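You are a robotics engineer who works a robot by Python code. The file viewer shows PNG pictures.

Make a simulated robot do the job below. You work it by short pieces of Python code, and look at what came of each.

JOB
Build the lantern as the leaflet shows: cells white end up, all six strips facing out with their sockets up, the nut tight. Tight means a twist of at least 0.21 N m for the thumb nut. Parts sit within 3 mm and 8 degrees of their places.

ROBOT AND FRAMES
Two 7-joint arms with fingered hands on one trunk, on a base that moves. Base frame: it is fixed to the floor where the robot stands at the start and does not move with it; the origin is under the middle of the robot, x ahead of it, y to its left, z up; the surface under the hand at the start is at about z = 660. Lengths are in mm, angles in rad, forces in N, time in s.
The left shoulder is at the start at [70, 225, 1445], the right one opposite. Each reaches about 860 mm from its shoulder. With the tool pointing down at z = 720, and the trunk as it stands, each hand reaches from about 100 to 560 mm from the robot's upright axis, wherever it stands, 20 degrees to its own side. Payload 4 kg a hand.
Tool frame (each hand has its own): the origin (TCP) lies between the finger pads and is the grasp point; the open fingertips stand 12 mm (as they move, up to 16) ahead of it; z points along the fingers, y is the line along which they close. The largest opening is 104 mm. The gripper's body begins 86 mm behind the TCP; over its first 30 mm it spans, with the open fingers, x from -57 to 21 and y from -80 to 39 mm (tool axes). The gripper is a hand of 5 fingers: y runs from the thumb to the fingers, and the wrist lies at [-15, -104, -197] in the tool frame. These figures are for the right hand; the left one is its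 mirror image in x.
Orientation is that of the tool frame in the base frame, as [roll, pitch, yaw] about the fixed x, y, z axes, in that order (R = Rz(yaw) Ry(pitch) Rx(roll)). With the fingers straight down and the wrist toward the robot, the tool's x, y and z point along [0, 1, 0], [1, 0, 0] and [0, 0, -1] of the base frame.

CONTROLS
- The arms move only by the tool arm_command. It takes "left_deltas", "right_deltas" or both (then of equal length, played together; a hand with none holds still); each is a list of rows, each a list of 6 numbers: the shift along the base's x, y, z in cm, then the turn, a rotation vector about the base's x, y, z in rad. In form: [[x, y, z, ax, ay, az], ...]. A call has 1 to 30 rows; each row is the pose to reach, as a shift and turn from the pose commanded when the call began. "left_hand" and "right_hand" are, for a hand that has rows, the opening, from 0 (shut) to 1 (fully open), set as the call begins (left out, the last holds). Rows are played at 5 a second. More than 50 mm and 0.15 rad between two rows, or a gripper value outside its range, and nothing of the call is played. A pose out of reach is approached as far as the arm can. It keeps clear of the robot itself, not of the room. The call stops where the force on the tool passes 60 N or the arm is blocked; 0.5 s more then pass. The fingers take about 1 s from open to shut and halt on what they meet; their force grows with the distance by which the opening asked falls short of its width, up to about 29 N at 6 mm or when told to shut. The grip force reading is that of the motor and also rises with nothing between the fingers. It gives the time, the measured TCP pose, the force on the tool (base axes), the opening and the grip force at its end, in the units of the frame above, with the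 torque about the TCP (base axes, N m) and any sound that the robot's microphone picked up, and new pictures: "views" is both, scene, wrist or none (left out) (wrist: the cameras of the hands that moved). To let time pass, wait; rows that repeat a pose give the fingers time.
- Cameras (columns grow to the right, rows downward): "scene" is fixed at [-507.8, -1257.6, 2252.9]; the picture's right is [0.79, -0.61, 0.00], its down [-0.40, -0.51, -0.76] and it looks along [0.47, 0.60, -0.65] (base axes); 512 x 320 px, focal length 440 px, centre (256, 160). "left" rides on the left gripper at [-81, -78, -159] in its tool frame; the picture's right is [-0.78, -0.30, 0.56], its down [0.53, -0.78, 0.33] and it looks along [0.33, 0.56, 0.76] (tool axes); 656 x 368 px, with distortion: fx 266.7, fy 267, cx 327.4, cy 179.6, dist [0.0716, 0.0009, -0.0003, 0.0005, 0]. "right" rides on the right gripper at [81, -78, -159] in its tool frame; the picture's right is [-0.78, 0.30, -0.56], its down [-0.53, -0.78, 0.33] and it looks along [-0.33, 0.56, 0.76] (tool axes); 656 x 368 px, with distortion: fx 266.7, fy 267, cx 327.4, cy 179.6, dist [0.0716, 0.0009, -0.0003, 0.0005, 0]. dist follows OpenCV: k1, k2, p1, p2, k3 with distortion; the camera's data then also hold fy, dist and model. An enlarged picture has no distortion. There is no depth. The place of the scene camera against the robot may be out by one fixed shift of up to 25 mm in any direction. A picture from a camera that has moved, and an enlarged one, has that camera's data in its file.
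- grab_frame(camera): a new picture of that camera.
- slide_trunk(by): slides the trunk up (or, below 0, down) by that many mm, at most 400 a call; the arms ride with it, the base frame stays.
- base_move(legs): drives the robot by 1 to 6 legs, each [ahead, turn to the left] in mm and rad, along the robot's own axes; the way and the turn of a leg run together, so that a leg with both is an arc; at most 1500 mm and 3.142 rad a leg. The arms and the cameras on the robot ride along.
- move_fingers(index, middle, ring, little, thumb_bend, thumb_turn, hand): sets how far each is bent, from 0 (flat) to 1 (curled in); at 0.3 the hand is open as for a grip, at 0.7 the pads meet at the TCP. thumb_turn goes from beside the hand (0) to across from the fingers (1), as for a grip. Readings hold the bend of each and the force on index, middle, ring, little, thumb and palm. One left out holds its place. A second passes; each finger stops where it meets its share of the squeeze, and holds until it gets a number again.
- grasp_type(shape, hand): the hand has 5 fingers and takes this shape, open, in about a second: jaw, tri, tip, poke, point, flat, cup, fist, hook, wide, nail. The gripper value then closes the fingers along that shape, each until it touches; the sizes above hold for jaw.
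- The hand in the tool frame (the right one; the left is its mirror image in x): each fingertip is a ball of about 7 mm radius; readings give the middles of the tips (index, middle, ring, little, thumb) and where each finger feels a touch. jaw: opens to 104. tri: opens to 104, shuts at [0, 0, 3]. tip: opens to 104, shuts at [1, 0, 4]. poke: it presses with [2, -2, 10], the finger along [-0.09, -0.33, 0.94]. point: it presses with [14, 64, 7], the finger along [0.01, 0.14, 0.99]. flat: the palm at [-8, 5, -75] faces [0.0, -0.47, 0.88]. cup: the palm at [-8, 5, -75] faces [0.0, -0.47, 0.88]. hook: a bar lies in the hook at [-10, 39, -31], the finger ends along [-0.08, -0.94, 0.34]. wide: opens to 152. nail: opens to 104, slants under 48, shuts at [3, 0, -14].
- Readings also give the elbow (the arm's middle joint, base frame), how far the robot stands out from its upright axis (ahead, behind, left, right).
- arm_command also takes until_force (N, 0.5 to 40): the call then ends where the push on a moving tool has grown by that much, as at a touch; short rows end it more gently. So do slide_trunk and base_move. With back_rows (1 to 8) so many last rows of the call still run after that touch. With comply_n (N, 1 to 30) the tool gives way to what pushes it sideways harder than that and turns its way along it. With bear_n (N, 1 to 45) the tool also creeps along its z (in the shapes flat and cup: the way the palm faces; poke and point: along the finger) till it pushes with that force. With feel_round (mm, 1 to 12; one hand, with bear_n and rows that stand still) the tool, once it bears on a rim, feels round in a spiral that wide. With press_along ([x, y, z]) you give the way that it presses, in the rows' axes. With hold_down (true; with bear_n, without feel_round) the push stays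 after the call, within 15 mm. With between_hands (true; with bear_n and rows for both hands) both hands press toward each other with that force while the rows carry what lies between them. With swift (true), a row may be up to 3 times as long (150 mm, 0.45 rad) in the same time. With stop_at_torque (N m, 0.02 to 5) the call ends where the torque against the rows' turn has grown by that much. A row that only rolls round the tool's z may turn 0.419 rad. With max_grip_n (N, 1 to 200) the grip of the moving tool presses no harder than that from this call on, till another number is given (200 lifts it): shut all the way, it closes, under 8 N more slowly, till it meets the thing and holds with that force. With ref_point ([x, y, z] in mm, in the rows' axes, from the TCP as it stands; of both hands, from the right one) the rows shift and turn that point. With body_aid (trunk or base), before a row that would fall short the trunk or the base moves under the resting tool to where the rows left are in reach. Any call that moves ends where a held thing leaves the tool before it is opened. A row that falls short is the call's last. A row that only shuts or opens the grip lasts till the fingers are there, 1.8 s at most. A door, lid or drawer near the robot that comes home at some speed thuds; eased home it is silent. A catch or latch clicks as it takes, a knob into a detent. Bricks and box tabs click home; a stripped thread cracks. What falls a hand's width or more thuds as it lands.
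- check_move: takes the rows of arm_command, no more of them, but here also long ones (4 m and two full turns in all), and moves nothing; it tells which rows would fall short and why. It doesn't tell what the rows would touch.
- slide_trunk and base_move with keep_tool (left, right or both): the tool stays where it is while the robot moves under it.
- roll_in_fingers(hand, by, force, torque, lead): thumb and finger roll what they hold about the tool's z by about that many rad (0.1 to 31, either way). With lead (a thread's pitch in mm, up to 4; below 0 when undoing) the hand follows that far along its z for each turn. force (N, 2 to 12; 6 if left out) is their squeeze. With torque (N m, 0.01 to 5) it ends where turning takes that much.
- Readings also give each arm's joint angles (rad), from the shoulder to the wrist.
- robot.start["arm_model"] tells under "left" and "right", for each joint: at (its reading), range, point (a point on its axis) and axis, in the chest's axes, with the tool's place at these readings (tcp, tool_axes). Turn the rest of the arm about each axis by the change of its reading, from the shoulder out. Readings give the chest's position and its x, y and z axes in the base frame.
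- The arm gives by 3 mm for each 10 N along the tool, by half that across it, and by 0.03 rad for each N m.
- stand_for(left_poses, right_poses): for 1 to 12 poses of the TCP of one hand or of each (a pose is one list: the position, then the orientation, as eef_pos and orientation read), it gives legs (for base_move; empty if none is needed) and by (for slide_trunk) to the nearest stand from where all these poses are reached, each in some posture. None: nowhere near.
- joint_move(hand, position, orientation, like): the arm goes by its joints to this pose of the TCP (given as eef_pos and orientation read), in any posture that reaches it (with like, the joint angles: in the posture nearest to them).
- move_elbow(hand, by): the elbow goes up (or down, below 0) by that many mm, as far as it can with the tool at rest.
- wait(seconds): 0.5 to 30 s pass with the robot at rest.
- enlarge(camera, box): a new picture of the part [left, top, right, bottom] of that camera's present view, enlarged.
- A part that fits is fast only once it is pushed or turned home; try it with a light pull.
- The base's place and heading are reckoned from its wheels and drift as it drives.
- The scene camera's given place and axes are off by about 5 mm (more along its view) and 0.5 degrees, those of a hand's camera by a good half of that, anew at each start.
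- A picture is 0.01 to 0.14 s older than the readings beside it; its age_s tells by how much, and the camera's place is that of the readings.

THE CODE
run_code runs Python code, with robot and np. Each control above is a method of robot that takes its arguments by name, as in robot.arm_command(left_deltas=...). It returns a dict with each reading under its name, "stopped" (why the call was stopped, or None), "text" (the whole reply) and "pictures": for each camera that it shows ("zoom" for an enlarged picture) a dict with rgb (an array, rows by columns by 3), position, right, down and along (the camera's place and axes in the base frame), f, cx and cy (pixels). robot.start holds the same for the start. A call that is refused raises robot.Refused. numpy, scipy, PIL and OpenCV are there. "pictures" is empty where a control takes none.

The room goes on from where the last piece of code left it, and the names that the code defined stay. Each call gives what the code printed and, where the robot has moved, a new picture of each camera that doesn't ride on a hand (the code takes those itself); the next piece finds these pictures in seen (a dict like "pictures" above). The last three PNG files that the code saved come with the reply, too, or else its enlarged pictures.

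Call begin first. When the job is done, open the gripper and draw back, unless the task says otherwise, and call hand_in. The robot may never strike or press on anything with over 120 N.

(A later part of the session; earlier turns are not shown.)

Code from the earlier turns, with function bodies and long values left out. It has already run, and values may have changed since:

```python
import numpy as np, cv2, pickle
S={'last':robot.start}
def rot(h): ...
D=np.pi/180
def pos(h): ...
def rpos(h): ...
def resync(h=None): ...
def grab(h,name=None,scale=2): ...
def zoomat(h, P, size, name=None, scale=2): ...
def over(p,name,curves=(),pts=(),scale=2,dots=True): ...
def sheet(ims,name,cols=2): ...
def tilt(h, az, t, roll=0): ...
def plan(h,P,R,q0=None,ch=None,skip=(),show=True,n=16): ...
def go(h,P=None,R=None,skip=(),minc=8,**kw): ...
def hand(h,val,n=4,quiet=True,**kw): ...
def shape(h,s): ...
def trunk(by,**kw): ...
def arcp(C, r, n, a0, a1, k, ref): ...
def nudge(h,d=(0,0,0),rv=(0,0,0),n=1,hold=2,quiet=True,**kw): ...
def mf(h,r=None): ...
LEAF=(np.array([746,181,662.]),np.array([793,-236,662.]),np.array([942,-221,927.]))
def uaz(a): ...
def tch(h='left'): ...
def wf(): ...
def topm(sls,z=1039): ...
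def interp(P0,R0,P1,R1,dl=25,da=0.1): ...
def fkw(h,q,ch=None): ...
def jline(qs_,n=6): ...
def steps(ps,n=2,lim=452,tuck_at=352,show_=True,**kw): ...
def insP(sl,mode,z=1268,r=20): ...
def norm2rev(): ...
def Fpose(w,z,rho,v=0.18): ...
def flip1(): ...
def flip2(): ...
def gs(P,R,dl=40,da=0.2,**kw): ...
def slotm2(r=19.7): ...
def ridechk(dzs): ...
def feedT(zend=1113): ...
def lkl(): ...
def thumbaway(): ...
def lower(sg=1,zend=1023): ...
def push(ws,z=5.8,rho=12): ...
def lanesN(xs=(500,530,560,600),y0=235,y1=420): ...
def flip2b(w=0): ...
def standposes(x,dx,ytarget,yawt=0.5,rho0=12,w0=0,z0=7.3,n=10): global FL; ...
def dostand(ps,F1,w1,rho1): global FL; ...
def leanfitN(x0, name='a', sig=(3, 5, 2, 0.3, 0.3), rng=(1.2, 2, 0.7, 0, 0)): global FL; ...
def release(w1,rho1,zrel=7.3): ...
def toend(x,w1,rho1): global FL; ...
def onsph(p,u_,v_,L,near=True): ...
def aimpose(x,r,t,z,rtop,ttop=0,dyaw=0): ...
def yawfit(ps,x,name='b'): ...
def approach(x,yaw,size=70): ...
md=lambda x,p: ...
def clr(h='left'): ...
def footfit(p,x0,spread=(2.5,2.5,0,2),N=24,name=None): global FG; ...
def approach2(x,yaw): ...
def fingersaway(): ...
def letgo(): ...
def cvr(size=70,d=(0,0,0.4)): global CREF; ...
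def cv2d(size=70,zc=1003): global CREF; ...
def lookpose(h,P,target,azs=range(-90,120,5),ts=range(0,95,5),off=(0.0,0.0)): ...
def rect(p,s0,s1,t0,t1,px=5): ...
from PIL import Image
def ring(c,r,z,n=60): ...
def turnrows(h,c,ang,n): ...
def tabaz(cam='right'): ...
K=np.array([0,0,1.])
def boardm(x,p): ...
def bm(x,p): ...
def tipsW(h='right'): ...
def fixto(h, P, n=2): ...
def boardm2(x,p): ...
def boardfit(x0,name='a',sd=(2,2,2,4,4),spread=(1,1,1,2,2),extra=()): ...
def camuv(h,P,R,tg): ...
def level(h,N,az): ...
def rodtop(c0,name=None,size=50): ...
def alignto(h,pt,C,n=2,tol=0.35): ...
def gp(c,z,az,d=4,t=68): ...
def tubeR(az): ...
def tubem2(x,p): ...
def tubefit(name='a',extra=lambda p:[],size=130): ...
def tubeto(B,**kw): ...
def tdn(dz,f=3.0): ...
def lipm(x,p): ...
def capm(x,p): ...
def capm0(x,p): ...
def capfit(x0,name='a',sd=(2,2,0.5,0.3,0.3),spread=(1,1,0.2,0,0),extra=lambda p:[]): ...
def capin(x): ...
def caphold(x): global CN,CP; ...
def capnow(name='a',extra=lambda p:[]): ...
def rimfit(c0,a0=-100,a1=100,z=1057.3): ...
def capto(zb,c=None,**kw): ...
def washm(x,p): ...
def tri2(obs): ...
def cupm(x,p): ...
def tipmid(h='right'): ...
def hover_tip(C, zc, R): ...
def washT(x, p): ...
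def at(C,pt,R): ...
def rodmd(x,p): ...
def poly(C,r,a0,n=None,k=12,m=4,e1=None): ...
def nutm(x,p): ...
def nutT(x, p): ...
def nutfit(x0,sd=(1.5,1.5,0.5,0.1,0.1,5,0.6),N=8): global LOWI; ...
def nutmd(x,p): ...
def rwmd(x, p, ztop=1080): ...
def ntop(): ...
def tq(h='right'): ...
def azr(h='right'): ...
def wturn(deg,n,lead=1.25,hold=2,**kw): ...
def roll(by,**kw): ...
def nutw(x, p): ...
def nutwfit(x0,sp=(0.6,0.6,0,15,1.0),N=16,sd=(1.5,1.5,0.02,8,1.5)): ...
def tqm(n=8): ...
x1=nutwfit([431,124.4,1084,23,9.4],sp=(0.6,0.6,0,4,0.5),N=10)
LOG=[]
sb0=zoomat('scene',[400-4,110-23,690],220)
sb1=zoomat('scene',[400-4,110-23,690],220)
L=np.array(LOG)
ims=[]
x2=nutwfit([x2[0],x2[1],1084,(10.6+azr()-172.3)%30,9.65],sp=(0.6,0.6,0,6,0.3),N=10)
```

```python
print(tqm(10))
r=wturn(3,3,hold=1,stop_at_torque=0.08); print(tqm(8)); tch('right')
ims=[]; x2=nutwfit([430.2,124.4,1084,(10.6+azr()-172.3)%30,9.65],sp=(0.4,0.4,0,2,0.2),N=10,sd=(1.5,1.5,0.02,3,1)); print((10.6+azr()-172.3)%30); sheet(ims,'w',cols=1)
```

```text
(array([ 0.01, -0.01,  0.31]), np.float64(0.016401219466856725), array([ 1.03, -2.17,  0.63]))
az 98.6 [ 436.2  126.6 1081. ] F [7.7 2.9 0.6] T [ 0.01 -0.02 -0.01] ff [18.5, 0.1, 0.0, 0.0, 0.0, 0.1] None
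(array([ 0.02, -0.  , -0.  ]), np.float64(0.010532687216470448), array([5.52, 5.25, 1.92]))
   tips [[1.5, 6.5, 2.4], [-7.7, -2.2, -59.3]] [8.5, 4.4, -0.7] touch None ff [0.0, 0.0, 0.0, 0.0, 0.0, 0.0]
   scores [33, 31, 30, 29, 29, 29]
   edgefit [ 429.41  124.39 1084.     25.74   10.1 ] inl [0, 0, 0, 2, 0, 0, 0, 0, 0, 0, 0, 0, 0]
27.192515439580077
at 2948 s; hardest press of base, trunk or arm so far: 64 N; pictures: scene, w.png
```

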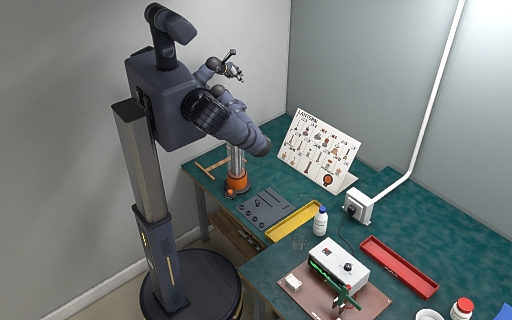

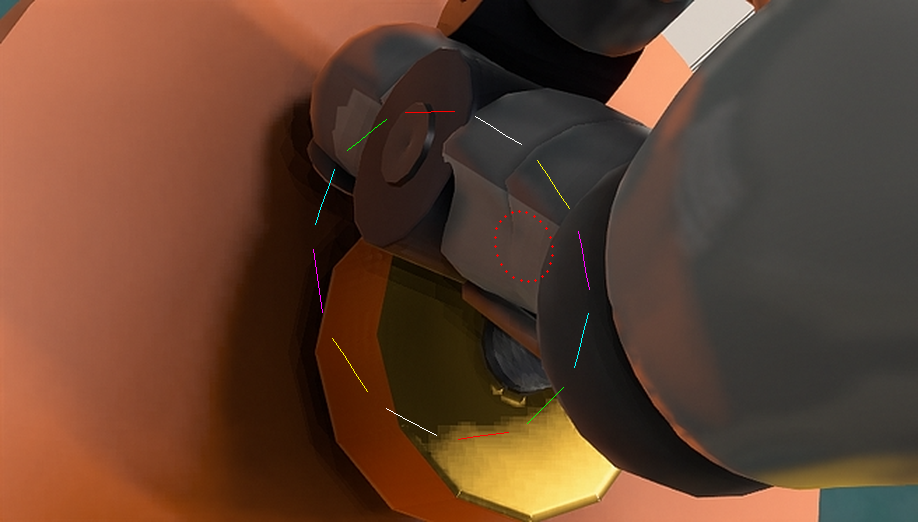

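```python
print(r['text'][:1500])
p=grab('right'); s1=zoomat('scene',[400-4,110-23,690],220); s2=zoomat('scene',[430-4,124-23,900],520)
try: pl=grab('left')['rgb']
except Exception as e: print(e)
sheet([p['rgb'],pl,s1['rgb'],s2['rgb']],'w')
```

```text
clock: 2943.5
left_eef_pos: [611.1, 323.1, 1151.3]
left_orientation: [3.14, 0.701, 2.655]
left_ft_force: [0.2, 1.1, 0.2]
left_wrist_torque: [-0.01, -0.02, 0.01]
left_finger_gap: 32.3
left_finger_force: 0.1
left_shape: tri
left_bend: [0.58, 0.58, 0.95, 0.96, 0.57, 1.0]
left_finger forces: [0.1, 0.1, 0.1, 0.0, 0.0, 0.1]
left_fingertips: [[-8.4, 22.0, 3.9], [9.3, 23.4, 4.4], [25.2, -7.8, -54.9], [37.5, -8.2, -61.1], [0.3, -24.0, 3.1]]
left_joint angles: [0.178, 0.276, 0.038, 2.002, -0.063, -1.332, 1.353]
left_elbow: [171.4, 314.0, 1127.1]
right_eef_pos: [436.2, 126.6, 1081.0]
right_orientation: [3.141, -0.004, 1.721]
right_ft_force: [7.7, 2.9, 0.6]
right_wrist_torque: [0.01, -0.02, -0.01]
right_finger_gap: 8.3
right_finger_force: 20.1
right_shape: tip
right_bend: [0.72, 1.0, 1.0, 1.0, 0.73, 0.97]
right_finger forces: [18.5, 0.1, 0.0, 0.0, 0.0, 0.1]
right_fingertips: [[2.2, 2.5, 1.1], [-7.9, -2.9, -59.0], [-24.7, -3.8, -64.6], [-36.2, -4.3, -70.9], [12.2, 4.7, -3.3]]
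right_touch: [[5.1, 0.8, -0.4], -, -, -, -]
right_joint angles: [0.721, -0.007, -1.356, 1.799, 0.099, -1.726, 1.257]
right_elbow: [318.0, -208.0, 1194.8]
right joints allow a turn about the tool's z of: [0.349, -3.316]
trunk travel left (down, up): [-937.0, 3.0]
robot x, y, heading: [22.2, -3.7, -0.005]
stands out: [613.0, 270.0, 398.0, 308.0]
chest position: [28.1, 1.0, 1441.8]
chest axes: [[1.0, -0.0032, -0.0013], [0.0032, 1.0, -0.0009], [0.0013, 0.0009, 1.0]]
hardest press of base, trunk or arm so far: 64 N
stops
at 2948 s; hardest press of base, trunk or arm so far: 64 N; pictures: w.png
```

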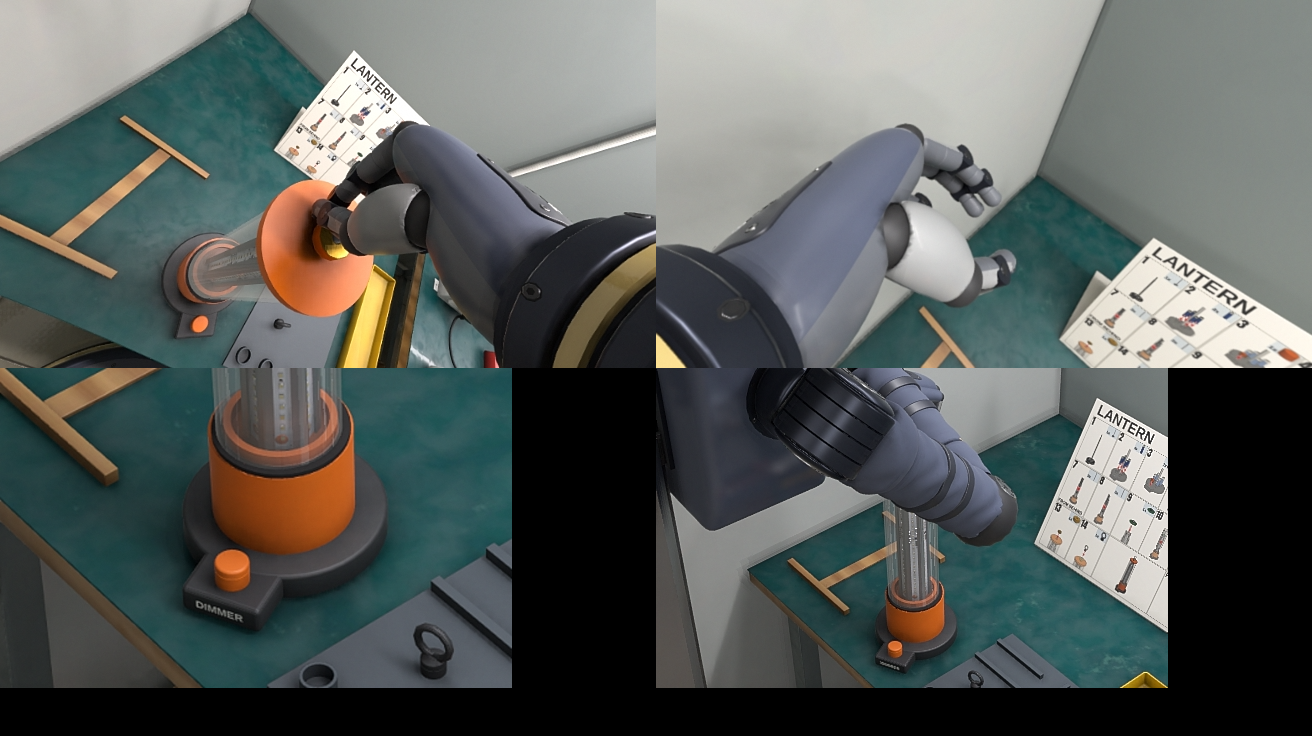

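```python
resync('right')
for k in range(8):
    F=mf('right'); f=np.linalg.norm(F[:2])
    if f<0.8: break
    u=F[:2]/f
    r=nudge('right',np.r_[u*3.0,0],n=5,hold=3); print(rpos('right'),mf('right'),r['right_finger forces'],r['right_fingertips'][0],r['right_fingertips'][4])
s1=zoomat('scene',[400-4,110-23,690],220); pz=zoomat('right',[430.2,124.4,1084],70)
sheet([pz['rgb'],s1['rgb']],'w')
```

```text
[ 435.3  129.2 1082.1] [ 4.9   5.17 -0.23] [0.1, 0.1, 0.0, 0.0, 0.0, 0.0] [1.5, 6.5, 2.4] [8.5, 4.4, -0.7]
[ 437.6  131.4 1082.7] [4.8  5.42 0.03] [0.0, 0.0, 0.1, 0.0, 0.0, 0.0] [1.5, 6.5, 2.4] [8.5, 4.4, -0.7]
[ 439.4  133.9 1080.1] [ 5.    4.52 -0.03] [0.1, 0.0, 0.0, 0.1, 0.1, 0.0] [1.5, 6.5, 2.4] [8.5, 4.4, -0.7]
[ 440.3  134.4 1081. ] [2.59 1.72 0.04] [0.1, 0.0, 0.1, 0.0, 0.1, 0.0] [1.9, 5.4, 3.0] [7.8, 4.4, 0.0]
STOPPED stopped in row 5 (right hand): the held thing left the tool; the commanded pose is now the measured one
[ 442.   135.3 1081.5] [ 1.4  1.1 -0.5] [0.1, 0.0, 0.0, 0.1, 0.1, 0.1] [1.9, 5.4, 3.0] [7.8, 4.4, 0.0]
[ 443.3  135.7 1081.8] [0.17 0.27 0.01] [0.1, 0.1, 0.1, 0.0, 0.0, 0.0] [1.7, 4.0, 3.7] [7.8, 4.4, 0.0]
at 2957 s; hardest press of base, trunk or arm so far: 64 N; pictures: scene, w.png
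```

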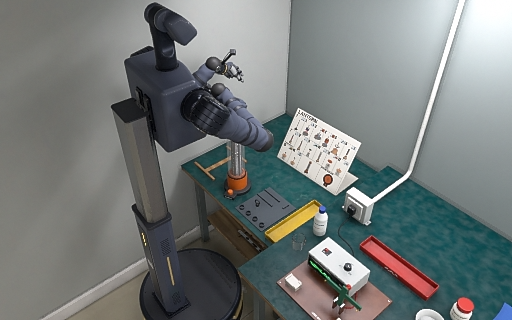

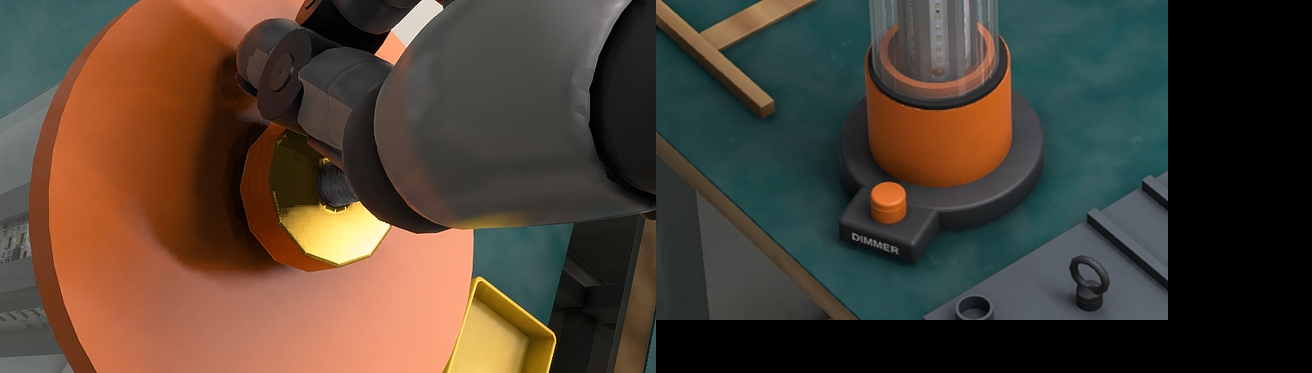

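```python
resync('right')
nudge('right',(2.5,2.5,2),n=3,hold=1,until_force=2)
r=nudge('right',(3,3,45),n=10,hold=2,quiet=False,until_force=2)
hand('right',0.4,n=6,max_grip_n=200); tch('right')
go('right',[432,126,1130],tilt('right',150,0),skip=('rod',),hold=3)
ims=[]; x2=nutwfit([430.2,124.4,1084,0,9.7],sp=(0.8,0.8,0,10,0.4),N=16)
ims.append(Image.fromarray(grab('right')['rgb']).resize((918,515)))
s1=zoomat('scene',[400-4,110-23,690],220); ims+= [Image.fromarray(sb0['rgb']),Image.fromarray(s1['rgb'])]
sheet(ims,'w')
```

```text
right pos [ 449.7  142.3 1129. ] rpy [-180.    -0.2   98.8] F [-0.4, -0.2, -0.1] T [-0.02, 0.0, -0.01] gap 0.1 ff [0.0, 0.1, 0.1, 0.0, 0.0, 0.0]
   tips [[-0.2, 28.5, 4.7], [-9.5, -3.7, -47.2]] [-1.1, -28.9, 3.1] touch None ff [0.0, 0.0, 0.0, 0.1, 0.0, 0.0]
right pos [ 431.6  128.6 1129.2] rpy [180.   -0.1 149.9] F [-0.2, -0.2, 0.3] T [-0.05, -0.02, -0.01] gap 41.5 ff [0.0, 0.0, 0.0, 0.0, 0.1, 0.0]
    elbow [400.9, -282.3, 1331.5] pred [ 403. -282. 1333.] q [ 1.23  0.23 -1.6   1.89  0.81 -1.06  0.72] {}
   scores [1350, 1277, 1251, 1241, 1238, 1220]
   edgefit [ 431.18  123.02 1084.      1.48    9.81] inl [4, 4, 4, 3, 1, 0, 4, 4, 4, 1, 0, 4, 24]
at 2966 s; hardest press of base, trunk or arm so far: 64 N; pictures: scene, w.png
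```

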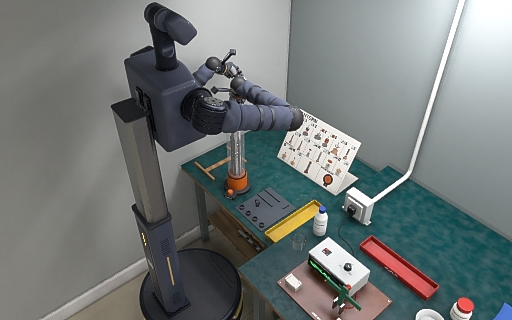

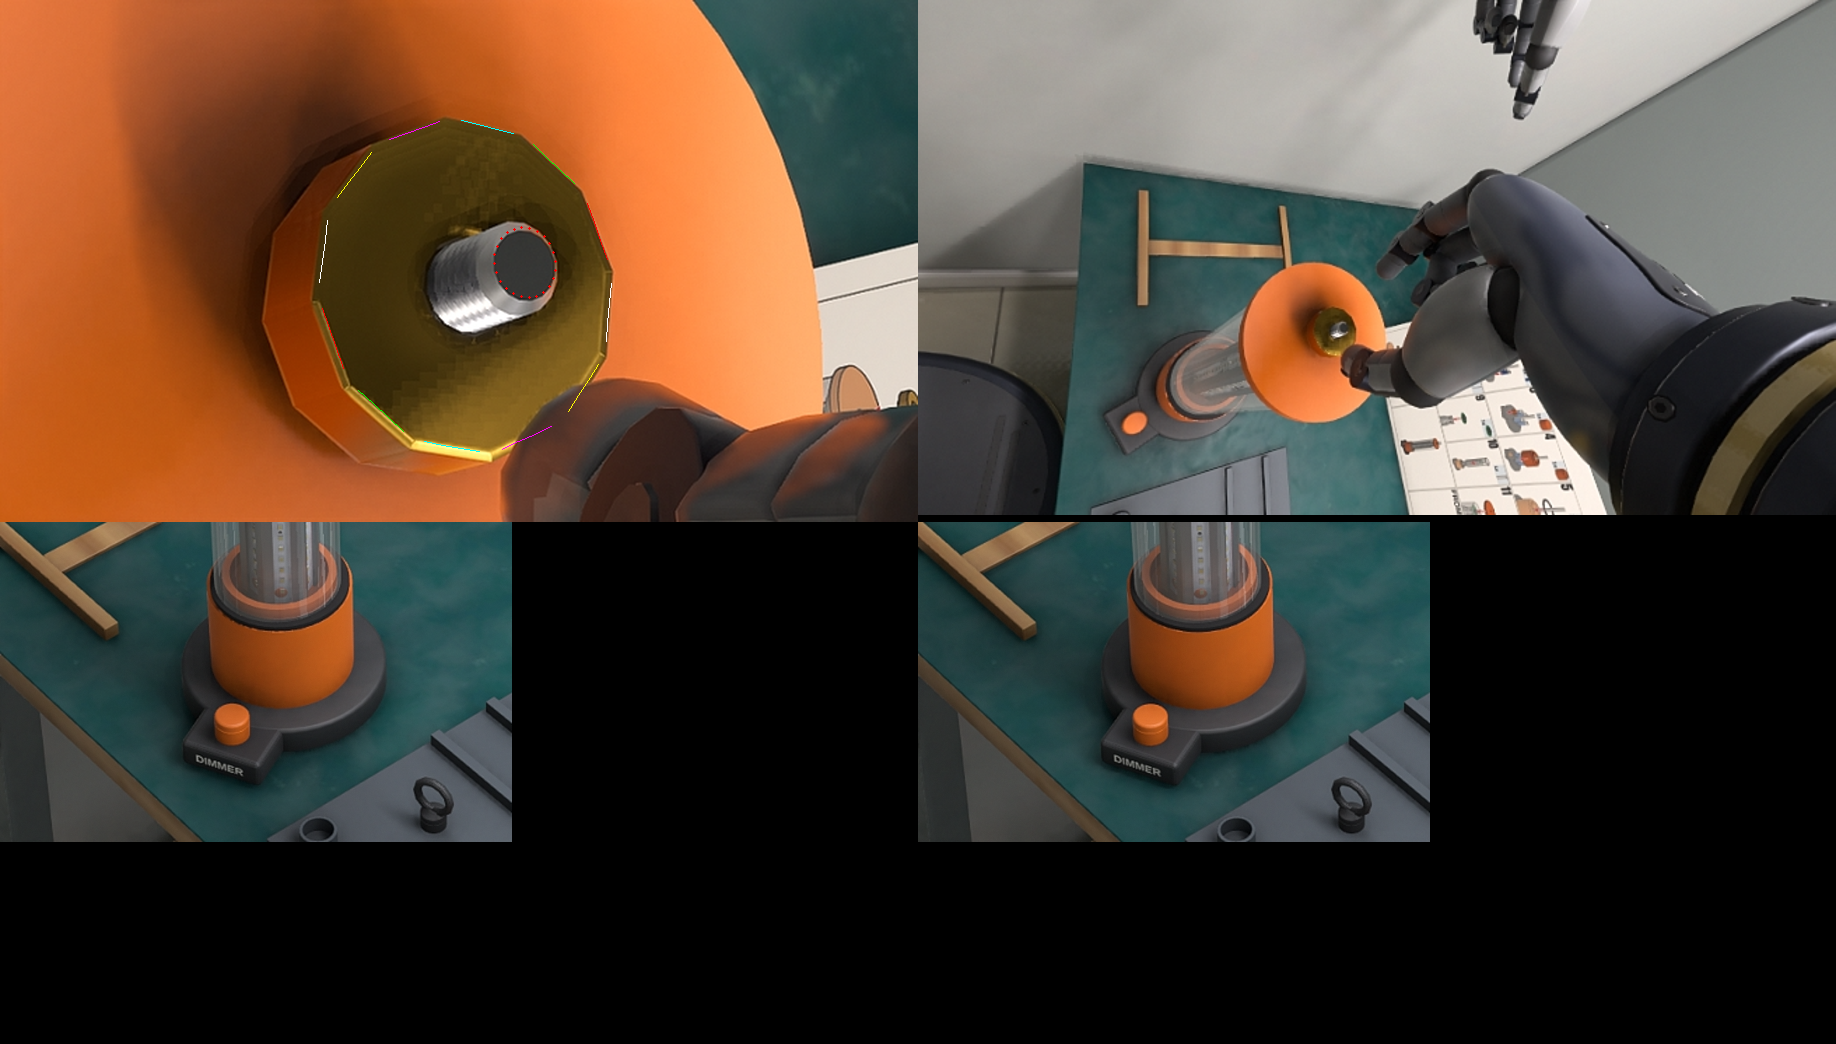

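```python
shape('right','tri'); hand('right',0.40,n=5,max_grip_n=200); print(S['last']['right_fingertips'])
Rn=tilt('right',166.5,0); NT=np.array([-0.3,1.0,-1.8]); SK=('rod','cap','tube','board','core','strips')
NC=np.array([431.0,123.4,1084])
go('right',at(NC+[0,0,18],NT,Rn),Rn,skip=SK,hold=3)
ims=[]; x2=nutwfit([NC[0],NC[1],1084,1.5,9.8],sp=(0.8,0.8,0,3,0.3),N=10,sd=(1.5,1.5,0.02,3,0.5)); NC[:2]=x2[:2]
go('right',at(NC,NT,Rn),Rn,skip=SK,hold=3,until_force=2,step=6)
x2=nutwfit([NC[0],NC[1],1084,1.5,9.8],sp=(0.8,0.8,0,3,0.3),N=10,sd=(1.5,1.5,0.02,3,0.5))
print('nut in tool',(x2[:3]-pos('right'))@rot('right')); tch('right'); sheet(ims,'w')
```

```text
[[8.7, 28.1, 3.8], [-9.1, 27.8, 3.3], [-24.6, -6.3, -55.4], [-36.8, -8.1, -61.9], [-0.7, -29.4, 2.7]]
right pos [ 430.7  123.  1100. ] rpy [-179.9    0.1  166.7] F [0.4, 0.4, -0.4] T [-0.02, -0.02, 0.01] gap 40.1 ff [0.0, 0.1, 0.0, 0.1, 0.1, 0.1]
    elbow [402.2, -288.1, 1338.1] pred [ 402. -290. 1336.] q [ 1.25  0.25 -1.68  1.79  1.03 -0.84  0.32] {}
   scores [1489, 1476, 1474, 1471, 1469, 1466]
   edgefit [ 430.77  123.28 1084.      2.42    9.57] inl [4, 4, 4, 4, 0, 0, 4, 4, 4, 4, 1, 4, 24]
right pos [ 429.5  123.8 1081.8] rpy [-179.9    0.1  166.6] F [-0.1, -0.2, -0.7] T [-0.01, -0.03, 0.0] gap 40.1 ff [0.1, 0.0, 0.0, 0.0, 0.0, 0.1]
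    elbow [401.5, -286.1, 1326.7] pred [ 400. -289. 1329.] q [ 1.22  0.25 -1.7   1.77  1.   -0.81  0.31] {}
   scores [1362, 1358, 1347, 1346, 1346, 1341]
   edgefit [ 431.36  123.51 1084.      2.32    9.71] inl [4, 4, 4, 4, 1, 0, 4, 4, 4, 4, 0, 3, 23]
nut in tool [-1.    1.16 -1.87]
   tips [[8.7, 28.1, 3.8], [-9.1, 27.8, 3.3]] [-0.7, -29.4, 2.7] touch None ff [0.1, 0.0, 0.0, 0.0, 0.0, 0.1]
at 2972 s; hardest press of base, trunk or arm so far: 64 N; pictures: scene, w.png
```

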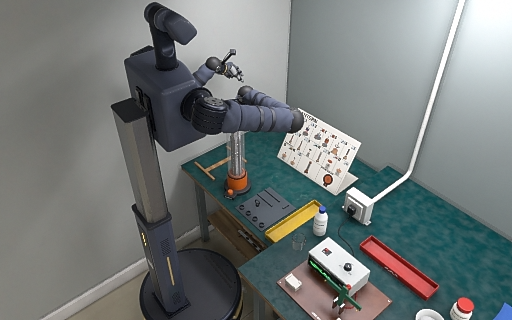

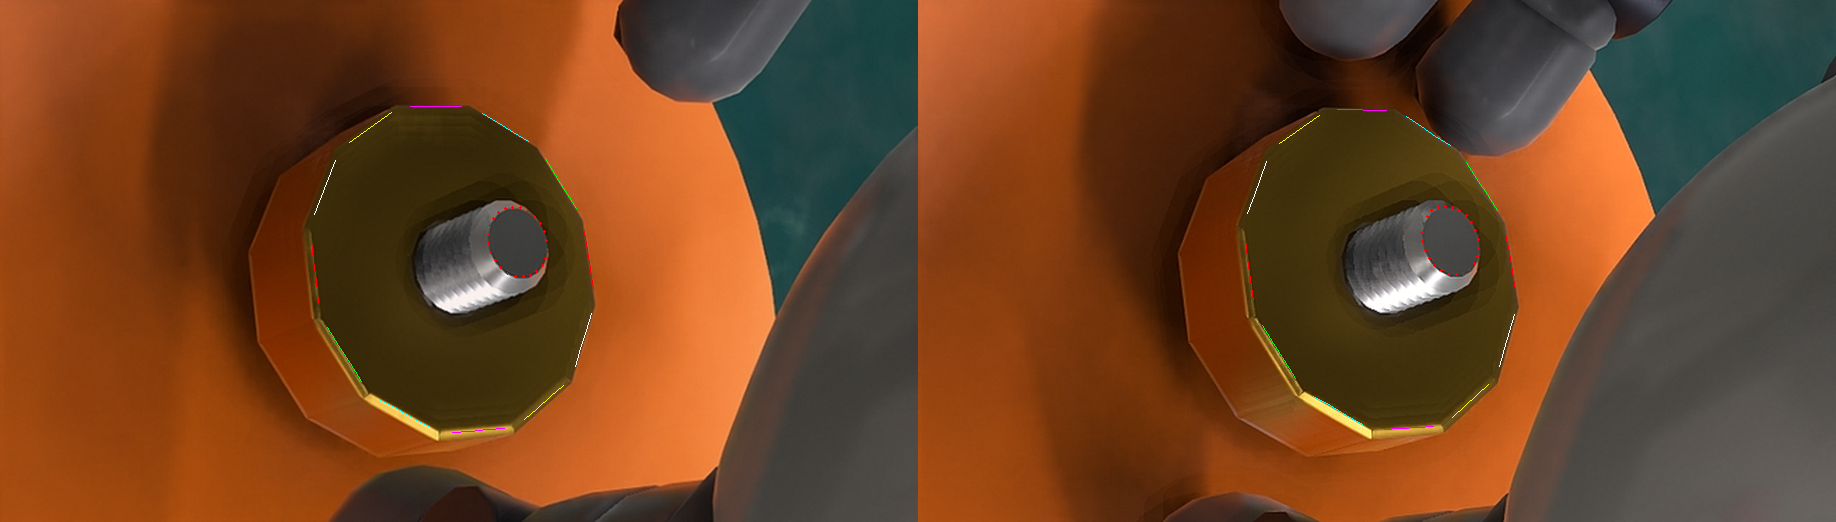

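```python
nudge('right',rot('right')@np.array([-0.6,0.2,0]),n=1,hold=2)
r=hand('right',0,n=10,quiet=False,max_grip_n=6); tch('right')
r=hand('right',0,n=6,quiet=False,max_grip_n=18); tch('right'); print(tqm(2))
F=mf('right')
if np.linalg.norm(F[:2])>1: nudge('right',np.r_[F[:2]*0.2,0],n=1,hold=3); print(mf('right'))
for k in range(8):
    r=wturn(2,2,hold=1,stop_at_torque=0.25); t=tqm(2); print('      mean Tz %.3f'%t[0][2],t[2],r['right_fingertips'][0],r['right_fingertips'][1],r['right_fingertips'][4])
    if t[0][2]>0.31 or r['stopped'] or np.linalg.norm(t[2][:2])>2.5: break
tch('right')
ims=[]; x2=nutwfit([431,123.4,1084,0,9.8],sp=(0.8,0.8,0,5,0.3),N=12,sd=(1.5,1.5,0.02,5,0.5)); sheet(ims,'w',cols=1)
```

```text
right pos [ 429.5  124.2 1081.6] rpy [-180.     0.2  166.7] F [-1.5, 0.9, -0.6] T [0.03, -0.04, 0.05] gap 20.9 ff [3.6, 3.5, 0.1, 0.0, 6.3, 0.1]
   tips [[8.7, 17.5, 4.2], [-9.2, 18.8, 4.4]] [0.2, -18.9, 2.8] touch [[5.5, 12.7, 4.2], [-7.6, 14.2, 3.6], None, None, [0.6, -13.5, 2.6]] ff [3.6, 3.5, 0.1, 0.0, 6.3, 0.1]
right pos [ 429.4  124.1 1081.5] rpy [-179.9    0.2  166.7] F [-1.9, 1.2, 0.4] T [0.02, 0.0, -0.01] gap 18.9 ff [8.1, 8.7, 0.0, 0.1, 16.6, 0.0]
   tips [[9.9, 15.4, 4.3], [-7.9, 17.9, 4.0]] [0.1, -17.9, 2.9] touch [[7.1, 12.3, 3.6], [-8.2, 13.7, 4.5], None, None, [0.4, -12.9, 3.6]] ff [8.1, 8.7, 0.0, 0.1, 16.6, 0.0]
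(array([0.01, 0.  , 0.01]), np.float64(0.005), array([-1.19,  0.52,  0.01]))
[-2.63 -0.4  -0.05]
az 164.4 [ 429.5  124.3 1081.8] F [-2.1  0.2  0.1] T [-0.02  0.01  0.08] ff [8.3, 9.0, 0.0, 0.0, 16.6, 0.0] None
      mean Tz 0.070 [-2.29  0.97 -0.05] [9.9, 15.4, 4.3] [-7.9, 17.9, 4.0] [0.6, -17.5, 2.3]
az 162.4 [ 429.4  124.3 1081.8] F [-3.   1.1  0. ] T [ 0.02 -0.03  0.12] ff [8.7, 9.1, 0.1, 0.0, 16.7, 0.0] None
      mean Tz 0.145 [-2.81  1.25 -0.06] [9.7, 15.1, 4.4] [-7.9, 17.9, 4.0] [-1.5, -18.2, 3.0]
   tips [[7.6, 15.7, 3.8], [-8.2, 17.9, 4.3]] [-1.5, -18.2, 3.0] touch [[5.0, 12.7, 3.2], [-7.8, 14.8, 3.9], None, None, [-1.2, -13.0, 4.0]] ff [11.7, 10.5, 0.0, 0.0, 17.5, 0.0]
   scores [1062, 1045, 1036, 1003, 959, 959]
   edgefit [ 432.14  123.02 1084.      1.85    9.65] inl [4, 4, 4, 2, 1, 0, 4, 2, 0, 0, 0, 3, 22]
at 2982 s; hardest press of base, trunk or arm so far: 64 N; pictures: scene, w.png
```

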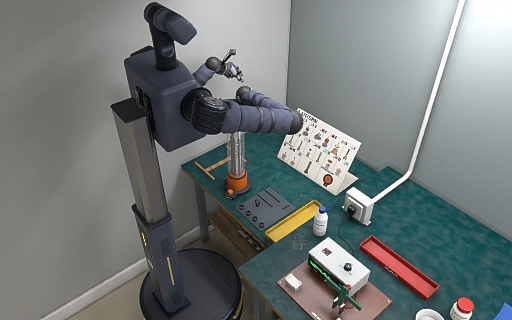

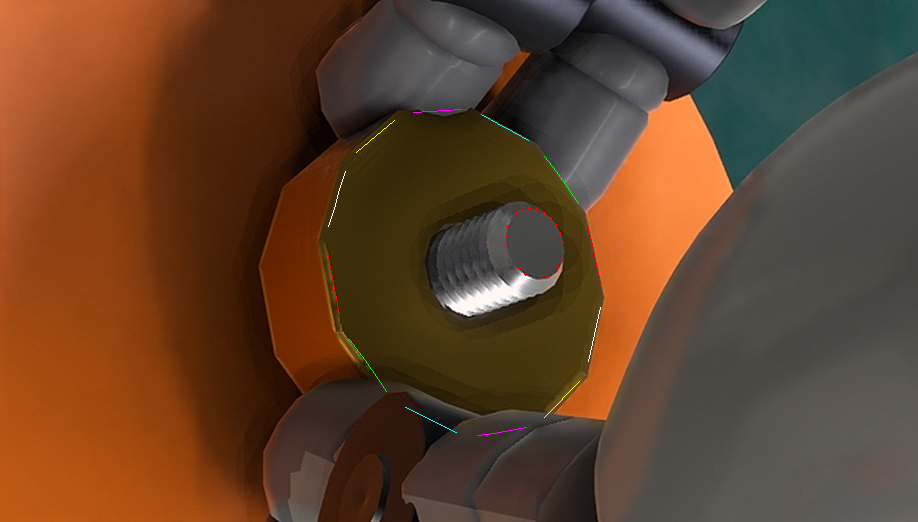

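```python
nudge('right',(-1.0,0.4,0),n=2,hold=3); print(tqm(2))
for k in range(8):
    r=wturn(2,2,hold=1,stop_at_torque=0.25); t=tqm(2); print('      mean Tz %.3f'%t[0][2],t[2],r['right_fingertips'][0],r['right_fingertips'][1],r['right_fingertips'][4])
    if t[0][2]>0.30 or r['stopped'] or np.linalg.norm(t[2][:2])>3: break
    if np.linalg.norm(t[2][:2])>1.2: nudge('right',np.r_[t[2][:2]*0.25,0],n=1,hold=1)
tch('right')
ims=[]; x2=nutwfit([431,123.4,1084,0,9.8],sp=(0.8,0.8,0,5,0.3),N=12,sd=(1.5,1.5,0.02,5,0.5)); sheet(ims,'w',cols=1)
```

```text
(array([ 0.03, -0.01,  0.15]), np.float64(0.009999999999999995), array([-0.9 ,  0.08, -0.02]))
az 160.9 [ 428.8  123.5 1082.8] F [-1.3  2.  -1.4] T [ 0.02 -0.01  0.21] ff [11.5, 10.8, 0.0, 0.0, 17.2, 0.0] None
      mean Tz 0.210 [-1.71  1.28 -2.08] [8.0, 16.3, 4.0] [-8.2, 17.9, 4.3] [0.6, -18.3, 3.0]
az 158.6 [ 429.7  122.9 1082.4] F [-0.6  0.8  0.5] T [-0.01  0.    0.19] ff [10.3, 11.1, 0.0, 0.1, 16.9, 0.0] None
      mean Tz 0.185 [0.22 1.28 0.09] [8.8, 15.3, 4.4] [-8.2, 17.9, 4.3] [-0.1, -18.1, 2.8]
az 156.6 [ 429.5  123.2 1082.4] F [-0.9 -0.7  0.8] T [0.01 0.02 0.22] ff [10.6, 10.9, 0.1, 0.1, 17.7, 0.0] None
      mean Tz 0.215 [-0.55  0.18  0.16] [8.8, 15.3, 4.4] [-7.7, 17.6, 3.9] [-1.0, -19.1, 2.5]
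az 154.6 [ 429.3  123.3 1082.4] F [-0.8  0.4 -0.2] T [0.01 0.03 0.24] ff [10.9, 11.2, 0.1, 0.0, 17.6, 0.0] None
      mean Tz 0.230 [-0.99  0.17  0.05] [8.8, 15.3, 4.4] [-7.5, 19.1, 4.3] [0.1, -19.6, 3.2]
az 152.9 [ 429.3  123.4 1082.5] F [-1.  -0.3  0.4] T [-0.03  0.    0.27] ff [11.4, 10.9, 0.1, 0.1, 18.4, 0.0] None
      mean Tz 0.290 [-1.08 -0.28  0.02] [8.8, 15.3, 4.4] [-7.5, 19.1, 4.3] [0.1, -19.6, 3.2]
az 151.1 [ 429.4  123.6 1081.8] F [-1.3 -0.6 -2.3] T [-0.02  0.01  0.31] ff [11.8, 10.8, 0.0, 0.1, 18.5, 0.0] None
      mean Tz 0.310 [-1.5  -0.62 -2.34] [8.8, 15.3, 4.4] [-7.5, 19.1, 4.3] [1.4, -18.9, 3.3]
   tips [[8.8, 15.3, 4.4], [-7.5, 19.1, 4.3]] [1.4, -18.9, 3.3] touch [[6.1, 11.7, 3.6], [-7.9, 15.2, 4.2], None, None, [0.7, -13.9, 3.0]] ff [11.5, 10.6, 0.1, 0.0, 18.5, 0.0]
   scores [1053, 1052, 1052, 1048, 1047, 1039]
   edgefit [ 431.18  123.03 1084.     -0.58    9.59] inl [4, 4, 4, 2, 0, 0, 4, 0, 0, 0, 0, 3, 24]
at 2996 s; hardest press of base, trunk or arm so far: 64 N; pictures: scene, w.png
```

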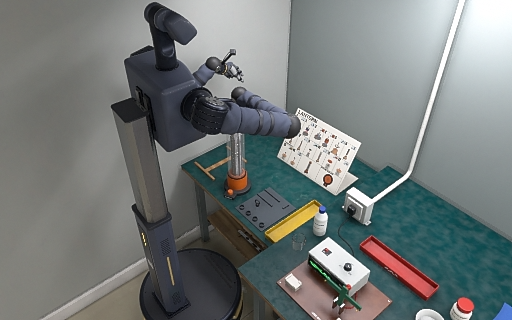

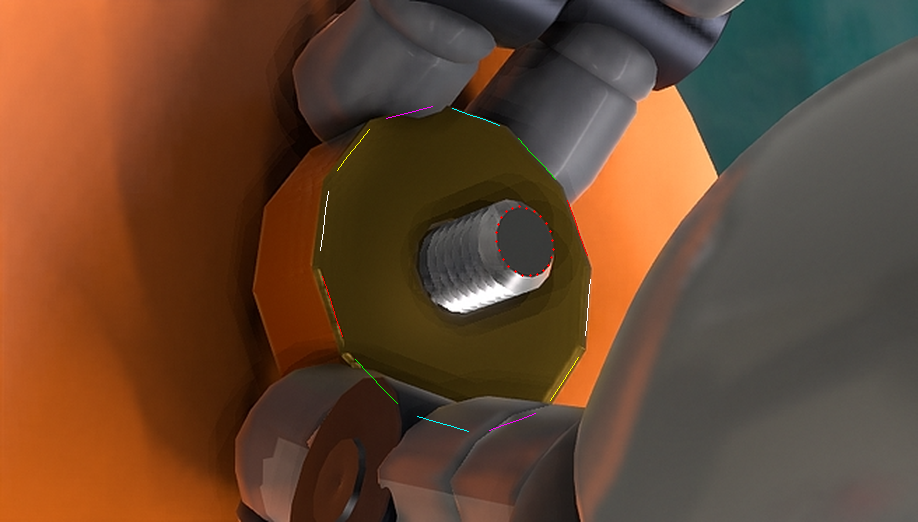

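```python
r=wturn(-4,3,lead=0,hold=1)
r=hand('right',0,n=4,max_grip_n=4); print(tq(),mf('right'))
r=hand('right',0.4,n=6); tch('right')
r=nudge('right',(0,0,45),n=8,hold=2,quiet=False,until_force=2)
ims=[]; x2=nutwfit([431,123.4,1084,0,9.8],sp=(0.8,0.8,0,5,0.3),N=12,sd=(1.5,1.5,0.02,5,0.5))
go('right',[420,-80,1127],tilt('right',150,0),skip=('rod',))
go('right',[420,-100,900],tilt('right',130,0))
p=grab('right')
lf=zoomat('right',LEAF[0]*0+np.mean(LEAF,0),300) if False else None
ims.append(Image.fromarray(p['rgb'])); sheet(ims,'w')
```

```text
az 154.6 [ 429.6  123.3 1081.6] F [ 1.   1.1 -0.6] T [0.01 0.01 0.21] ff [10.7, 10.9, 0.0, 0.0, 16.8, 0.0] None
[-0.01  0.01  0.12] [ 0.48  1.16 -0.09]
   tips [[9.3, 27.8, 5.0], [-8.1, 28.4, 3.7]] [-1.0, -29.3, 3.2] touch None ff [0.0, 0.0, 0.0, 0.0, 0.0, 0.0]
right pos [ 428.7  123.6 1127. ] rpy [-179.7   -0.1  154.2] F [0.0, -0.8, -0.1] T [-0.02, -0.01, 0.0] gap 41.7 ff [0.1, 0.0, 0.0, 0.0, 0.0, 0.0]
   scores [1437, 1434, 1418, 1402, 1399, 1387]
   edgefit [ 431.47  123.64 1084.     -0.03    9.58] inl [4, 4, 4, 4, 1, 0, 4, 4, 4, 1, 3, 4, 23]
right pos [ 419.2  -81.2 1127. ] rpy [179.8   0.1 150. ] F [-1.0, -0.3, 0.3] T [-0.03, 0.04, -0.01] gap 41.7 ff [0.1, 0.0, 0.0, 0.0, 0.0, 0.0]
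    elbow [300.0, -477.5, 1370.1] pred [ 302. -473. 1368.] q [ 1.23  0.92 -1.64  2.25  0.94 -0.84  0.43] {}
right pos [ 420.2 -101.1  901.7] rpy [-179.8   -0.1  130.2] F [0.0, 0.1, 0.1] T [0.0, 0.03, -0.02] gap 41.7 ff [0.0, 0.0, 0.0, 0.0, 0.1, 0.0]
    elbow [247.7, -438.9, 1239.2] pred [ 248. -438. 1238.] q [ 0.65  0.75 -1.59  1.8   0.18 -0.65  0.89] {}
at 3007 s; hardest press of base, trunk or arm so far: 64 N; pictures: scene, w.png
```

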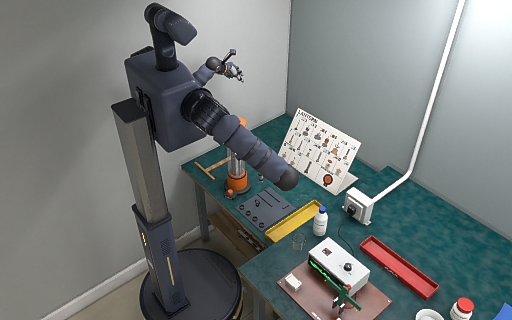

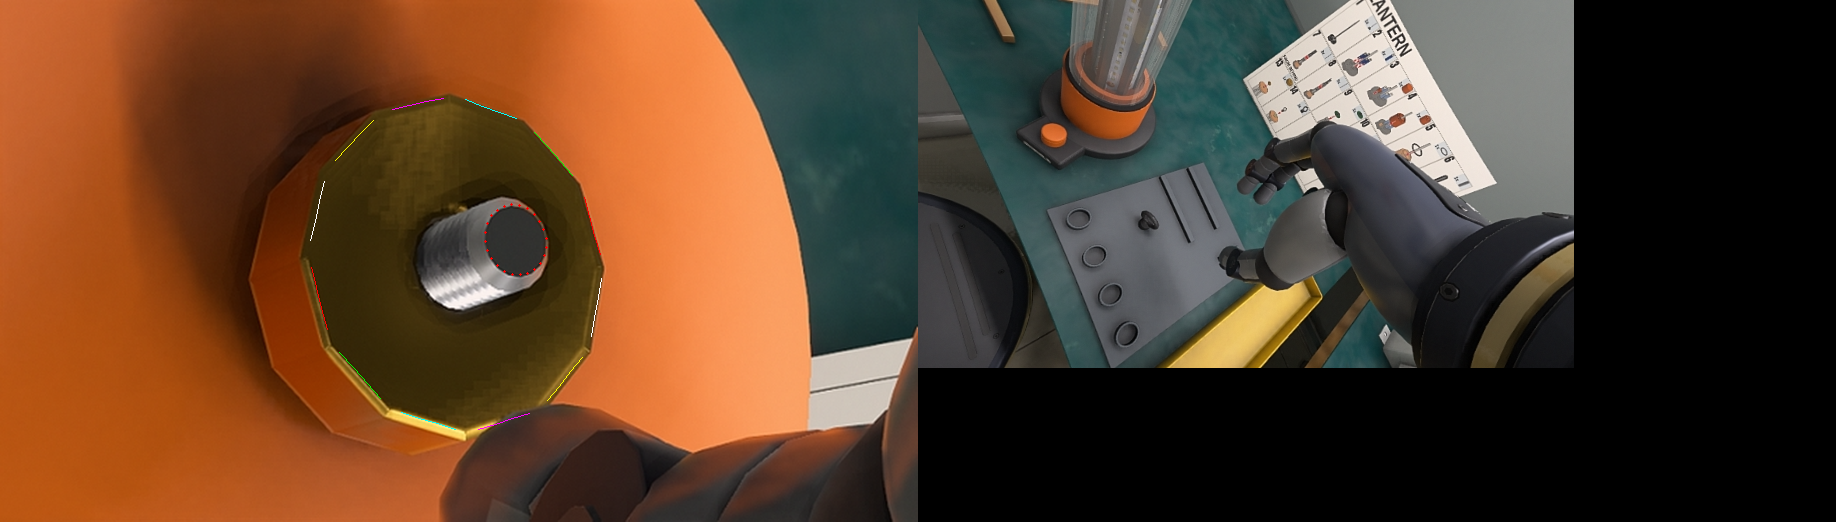

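```python
ridechk([-160]); trunk(-160)
EYE=np.array([425.6,-52.3,678.])
go('right',[460,-40,750],tilt('right',150,20),hold=3)
pe1=zoomat('right',EYE+[0,0,8],60)
go('right',[460,-70,750],tilt('right',95,15),hold=3)
pe2=zoomat('right',EYE+[0,0,8],60)
sheet([over(pe1,None,scale=1.4),over(pe2,None,scale=1.4)],'w')
```

```text
-160 [{'wall': 67}, {'table': 66}]
left pos [610.6 321.5 991.6] rpy [179.7  40.2 152.1] F [-0.6, 0.1, 0.0] T [-0.03, 0.0, 0.0] gap 32.3 ff [0.1, 0.0, 0.1, 0.1, 0.1, 0.1]
right pos [ 419.5 -101.7  741.9] rpy [-179.8    0.   130.2] F [-0.3, -0.1, -0.6] T [-0.02, 0.02, -0.02] gap 41.7 ff [0.1, 0.0, 0.0, 0.0, 0.1, 0.0]
   chest [26.5, -1.2, 1282.8] [-777.0, 163.0]
right pos [460.9 -42.  750.5] rpy [-179.9  -19.9  150.1] F [-0.3, 0.2, 0.9] T [0.0, 0.01, 0.03] gap 41.7 ff [0.0, 0.0, 0.0, 0.1, 0.0, 0.1]
    elbow [402.3, -312.6, 1200.9] pred [ 404. -313. 1196.] q [ 1.35  0.29 -2.53  1.35  0.69  0.24  1.16] {}
right pos [460.9 -69.  749.8] rpy [179.7 -15.4  94.8] F [-0.6, 0.2, -0.1] T [0.0, -0.01, 0.02] gap 41.7 ff [0.0, 0.0, 0.0, 0.0, 0.0, 0.1]
    elbow [241.1, -408.3, 1045.4] pred [ 241. -407. 1047.] q [ 0.55  0.64 -1.43  1.74  0.02 -0.83  1.54] {}
at 3014 s; hardest press of base, trunk or arm so far: 64 N; pictures: scene, w.png
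```

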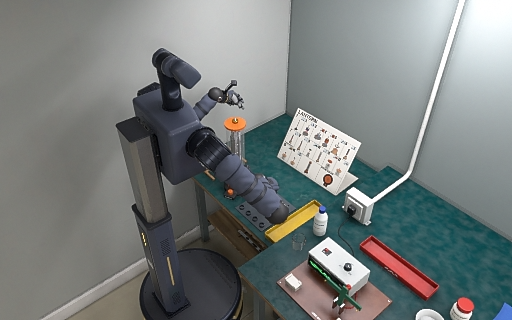

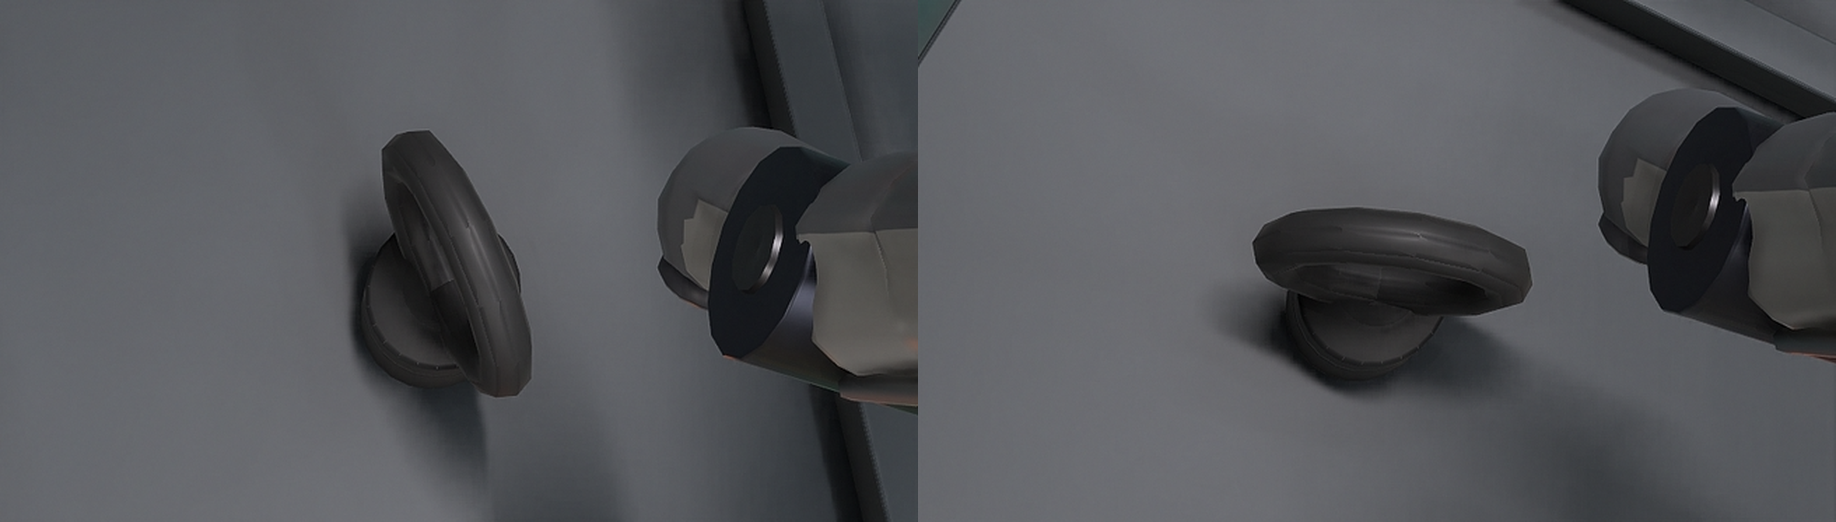

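```python
go('right',[440,-45,735],tilt('right',110,-15),hold=3)
pe3=zoomat('right',EYE+[0,0,8],60)
def torsil(C,e1,e2,Rr_,r,cam,a0=-60,a1=240,k=30,sg=(1,-1)):
    th=np.linspace(a0,a1,k)*D; c=C+Rr_*(np.cos(th)[:,None]*e1+np.sin(th)[:,None]*e2); t=-np.sin(th)[:,None]*e1+np.cos(th)[:,None]*e2
    n=np.cross(t,c-cam); n/=np.linalg.norm(n,axis=1,keepdims=True); return [c+s*r*n for s in sg]
def eyem(x,p): # x,y,ztop collar, ring az, Rc, ring height, R, r
    C=np.array(x[:3]); cam=p['position']
    return torsil(C+K*x[5],uaz(x[3]),K,x[6],x[7],cam)+[arcp(C,x[4],K,-75,75,16,cam),arcp(np.r_[x[:2],666.2],x[4],K,-75,75,16,cam)]
x0=[425.6,-52.3,678,100,9,16,12,3]
sheet([over(p,None,eyem(x0,p),scale=1.4) for p in (pe1,pe2,pe3)],'w')
```

```text
right pos [440.2 -44.3 734.9] rpy [-179.7   15.5  110. ] F [0.1, 0.2, -0.1] T [0.03, 0.0, 0.05] gap 41.7 ff [0.0, 0.0, 0.0, 0.1, 0.1, 0.1]
    elbow [282.5, -332.6, 1028.2] pred [ 279. -336. 1030.] q [ 0.63  0.39 -1.63  1.67 -0.09 -1.27  1.21] {}
at 3016 s; hardest press of base, trunk or arm so far: 64 N; pictures: scene, w.png
```

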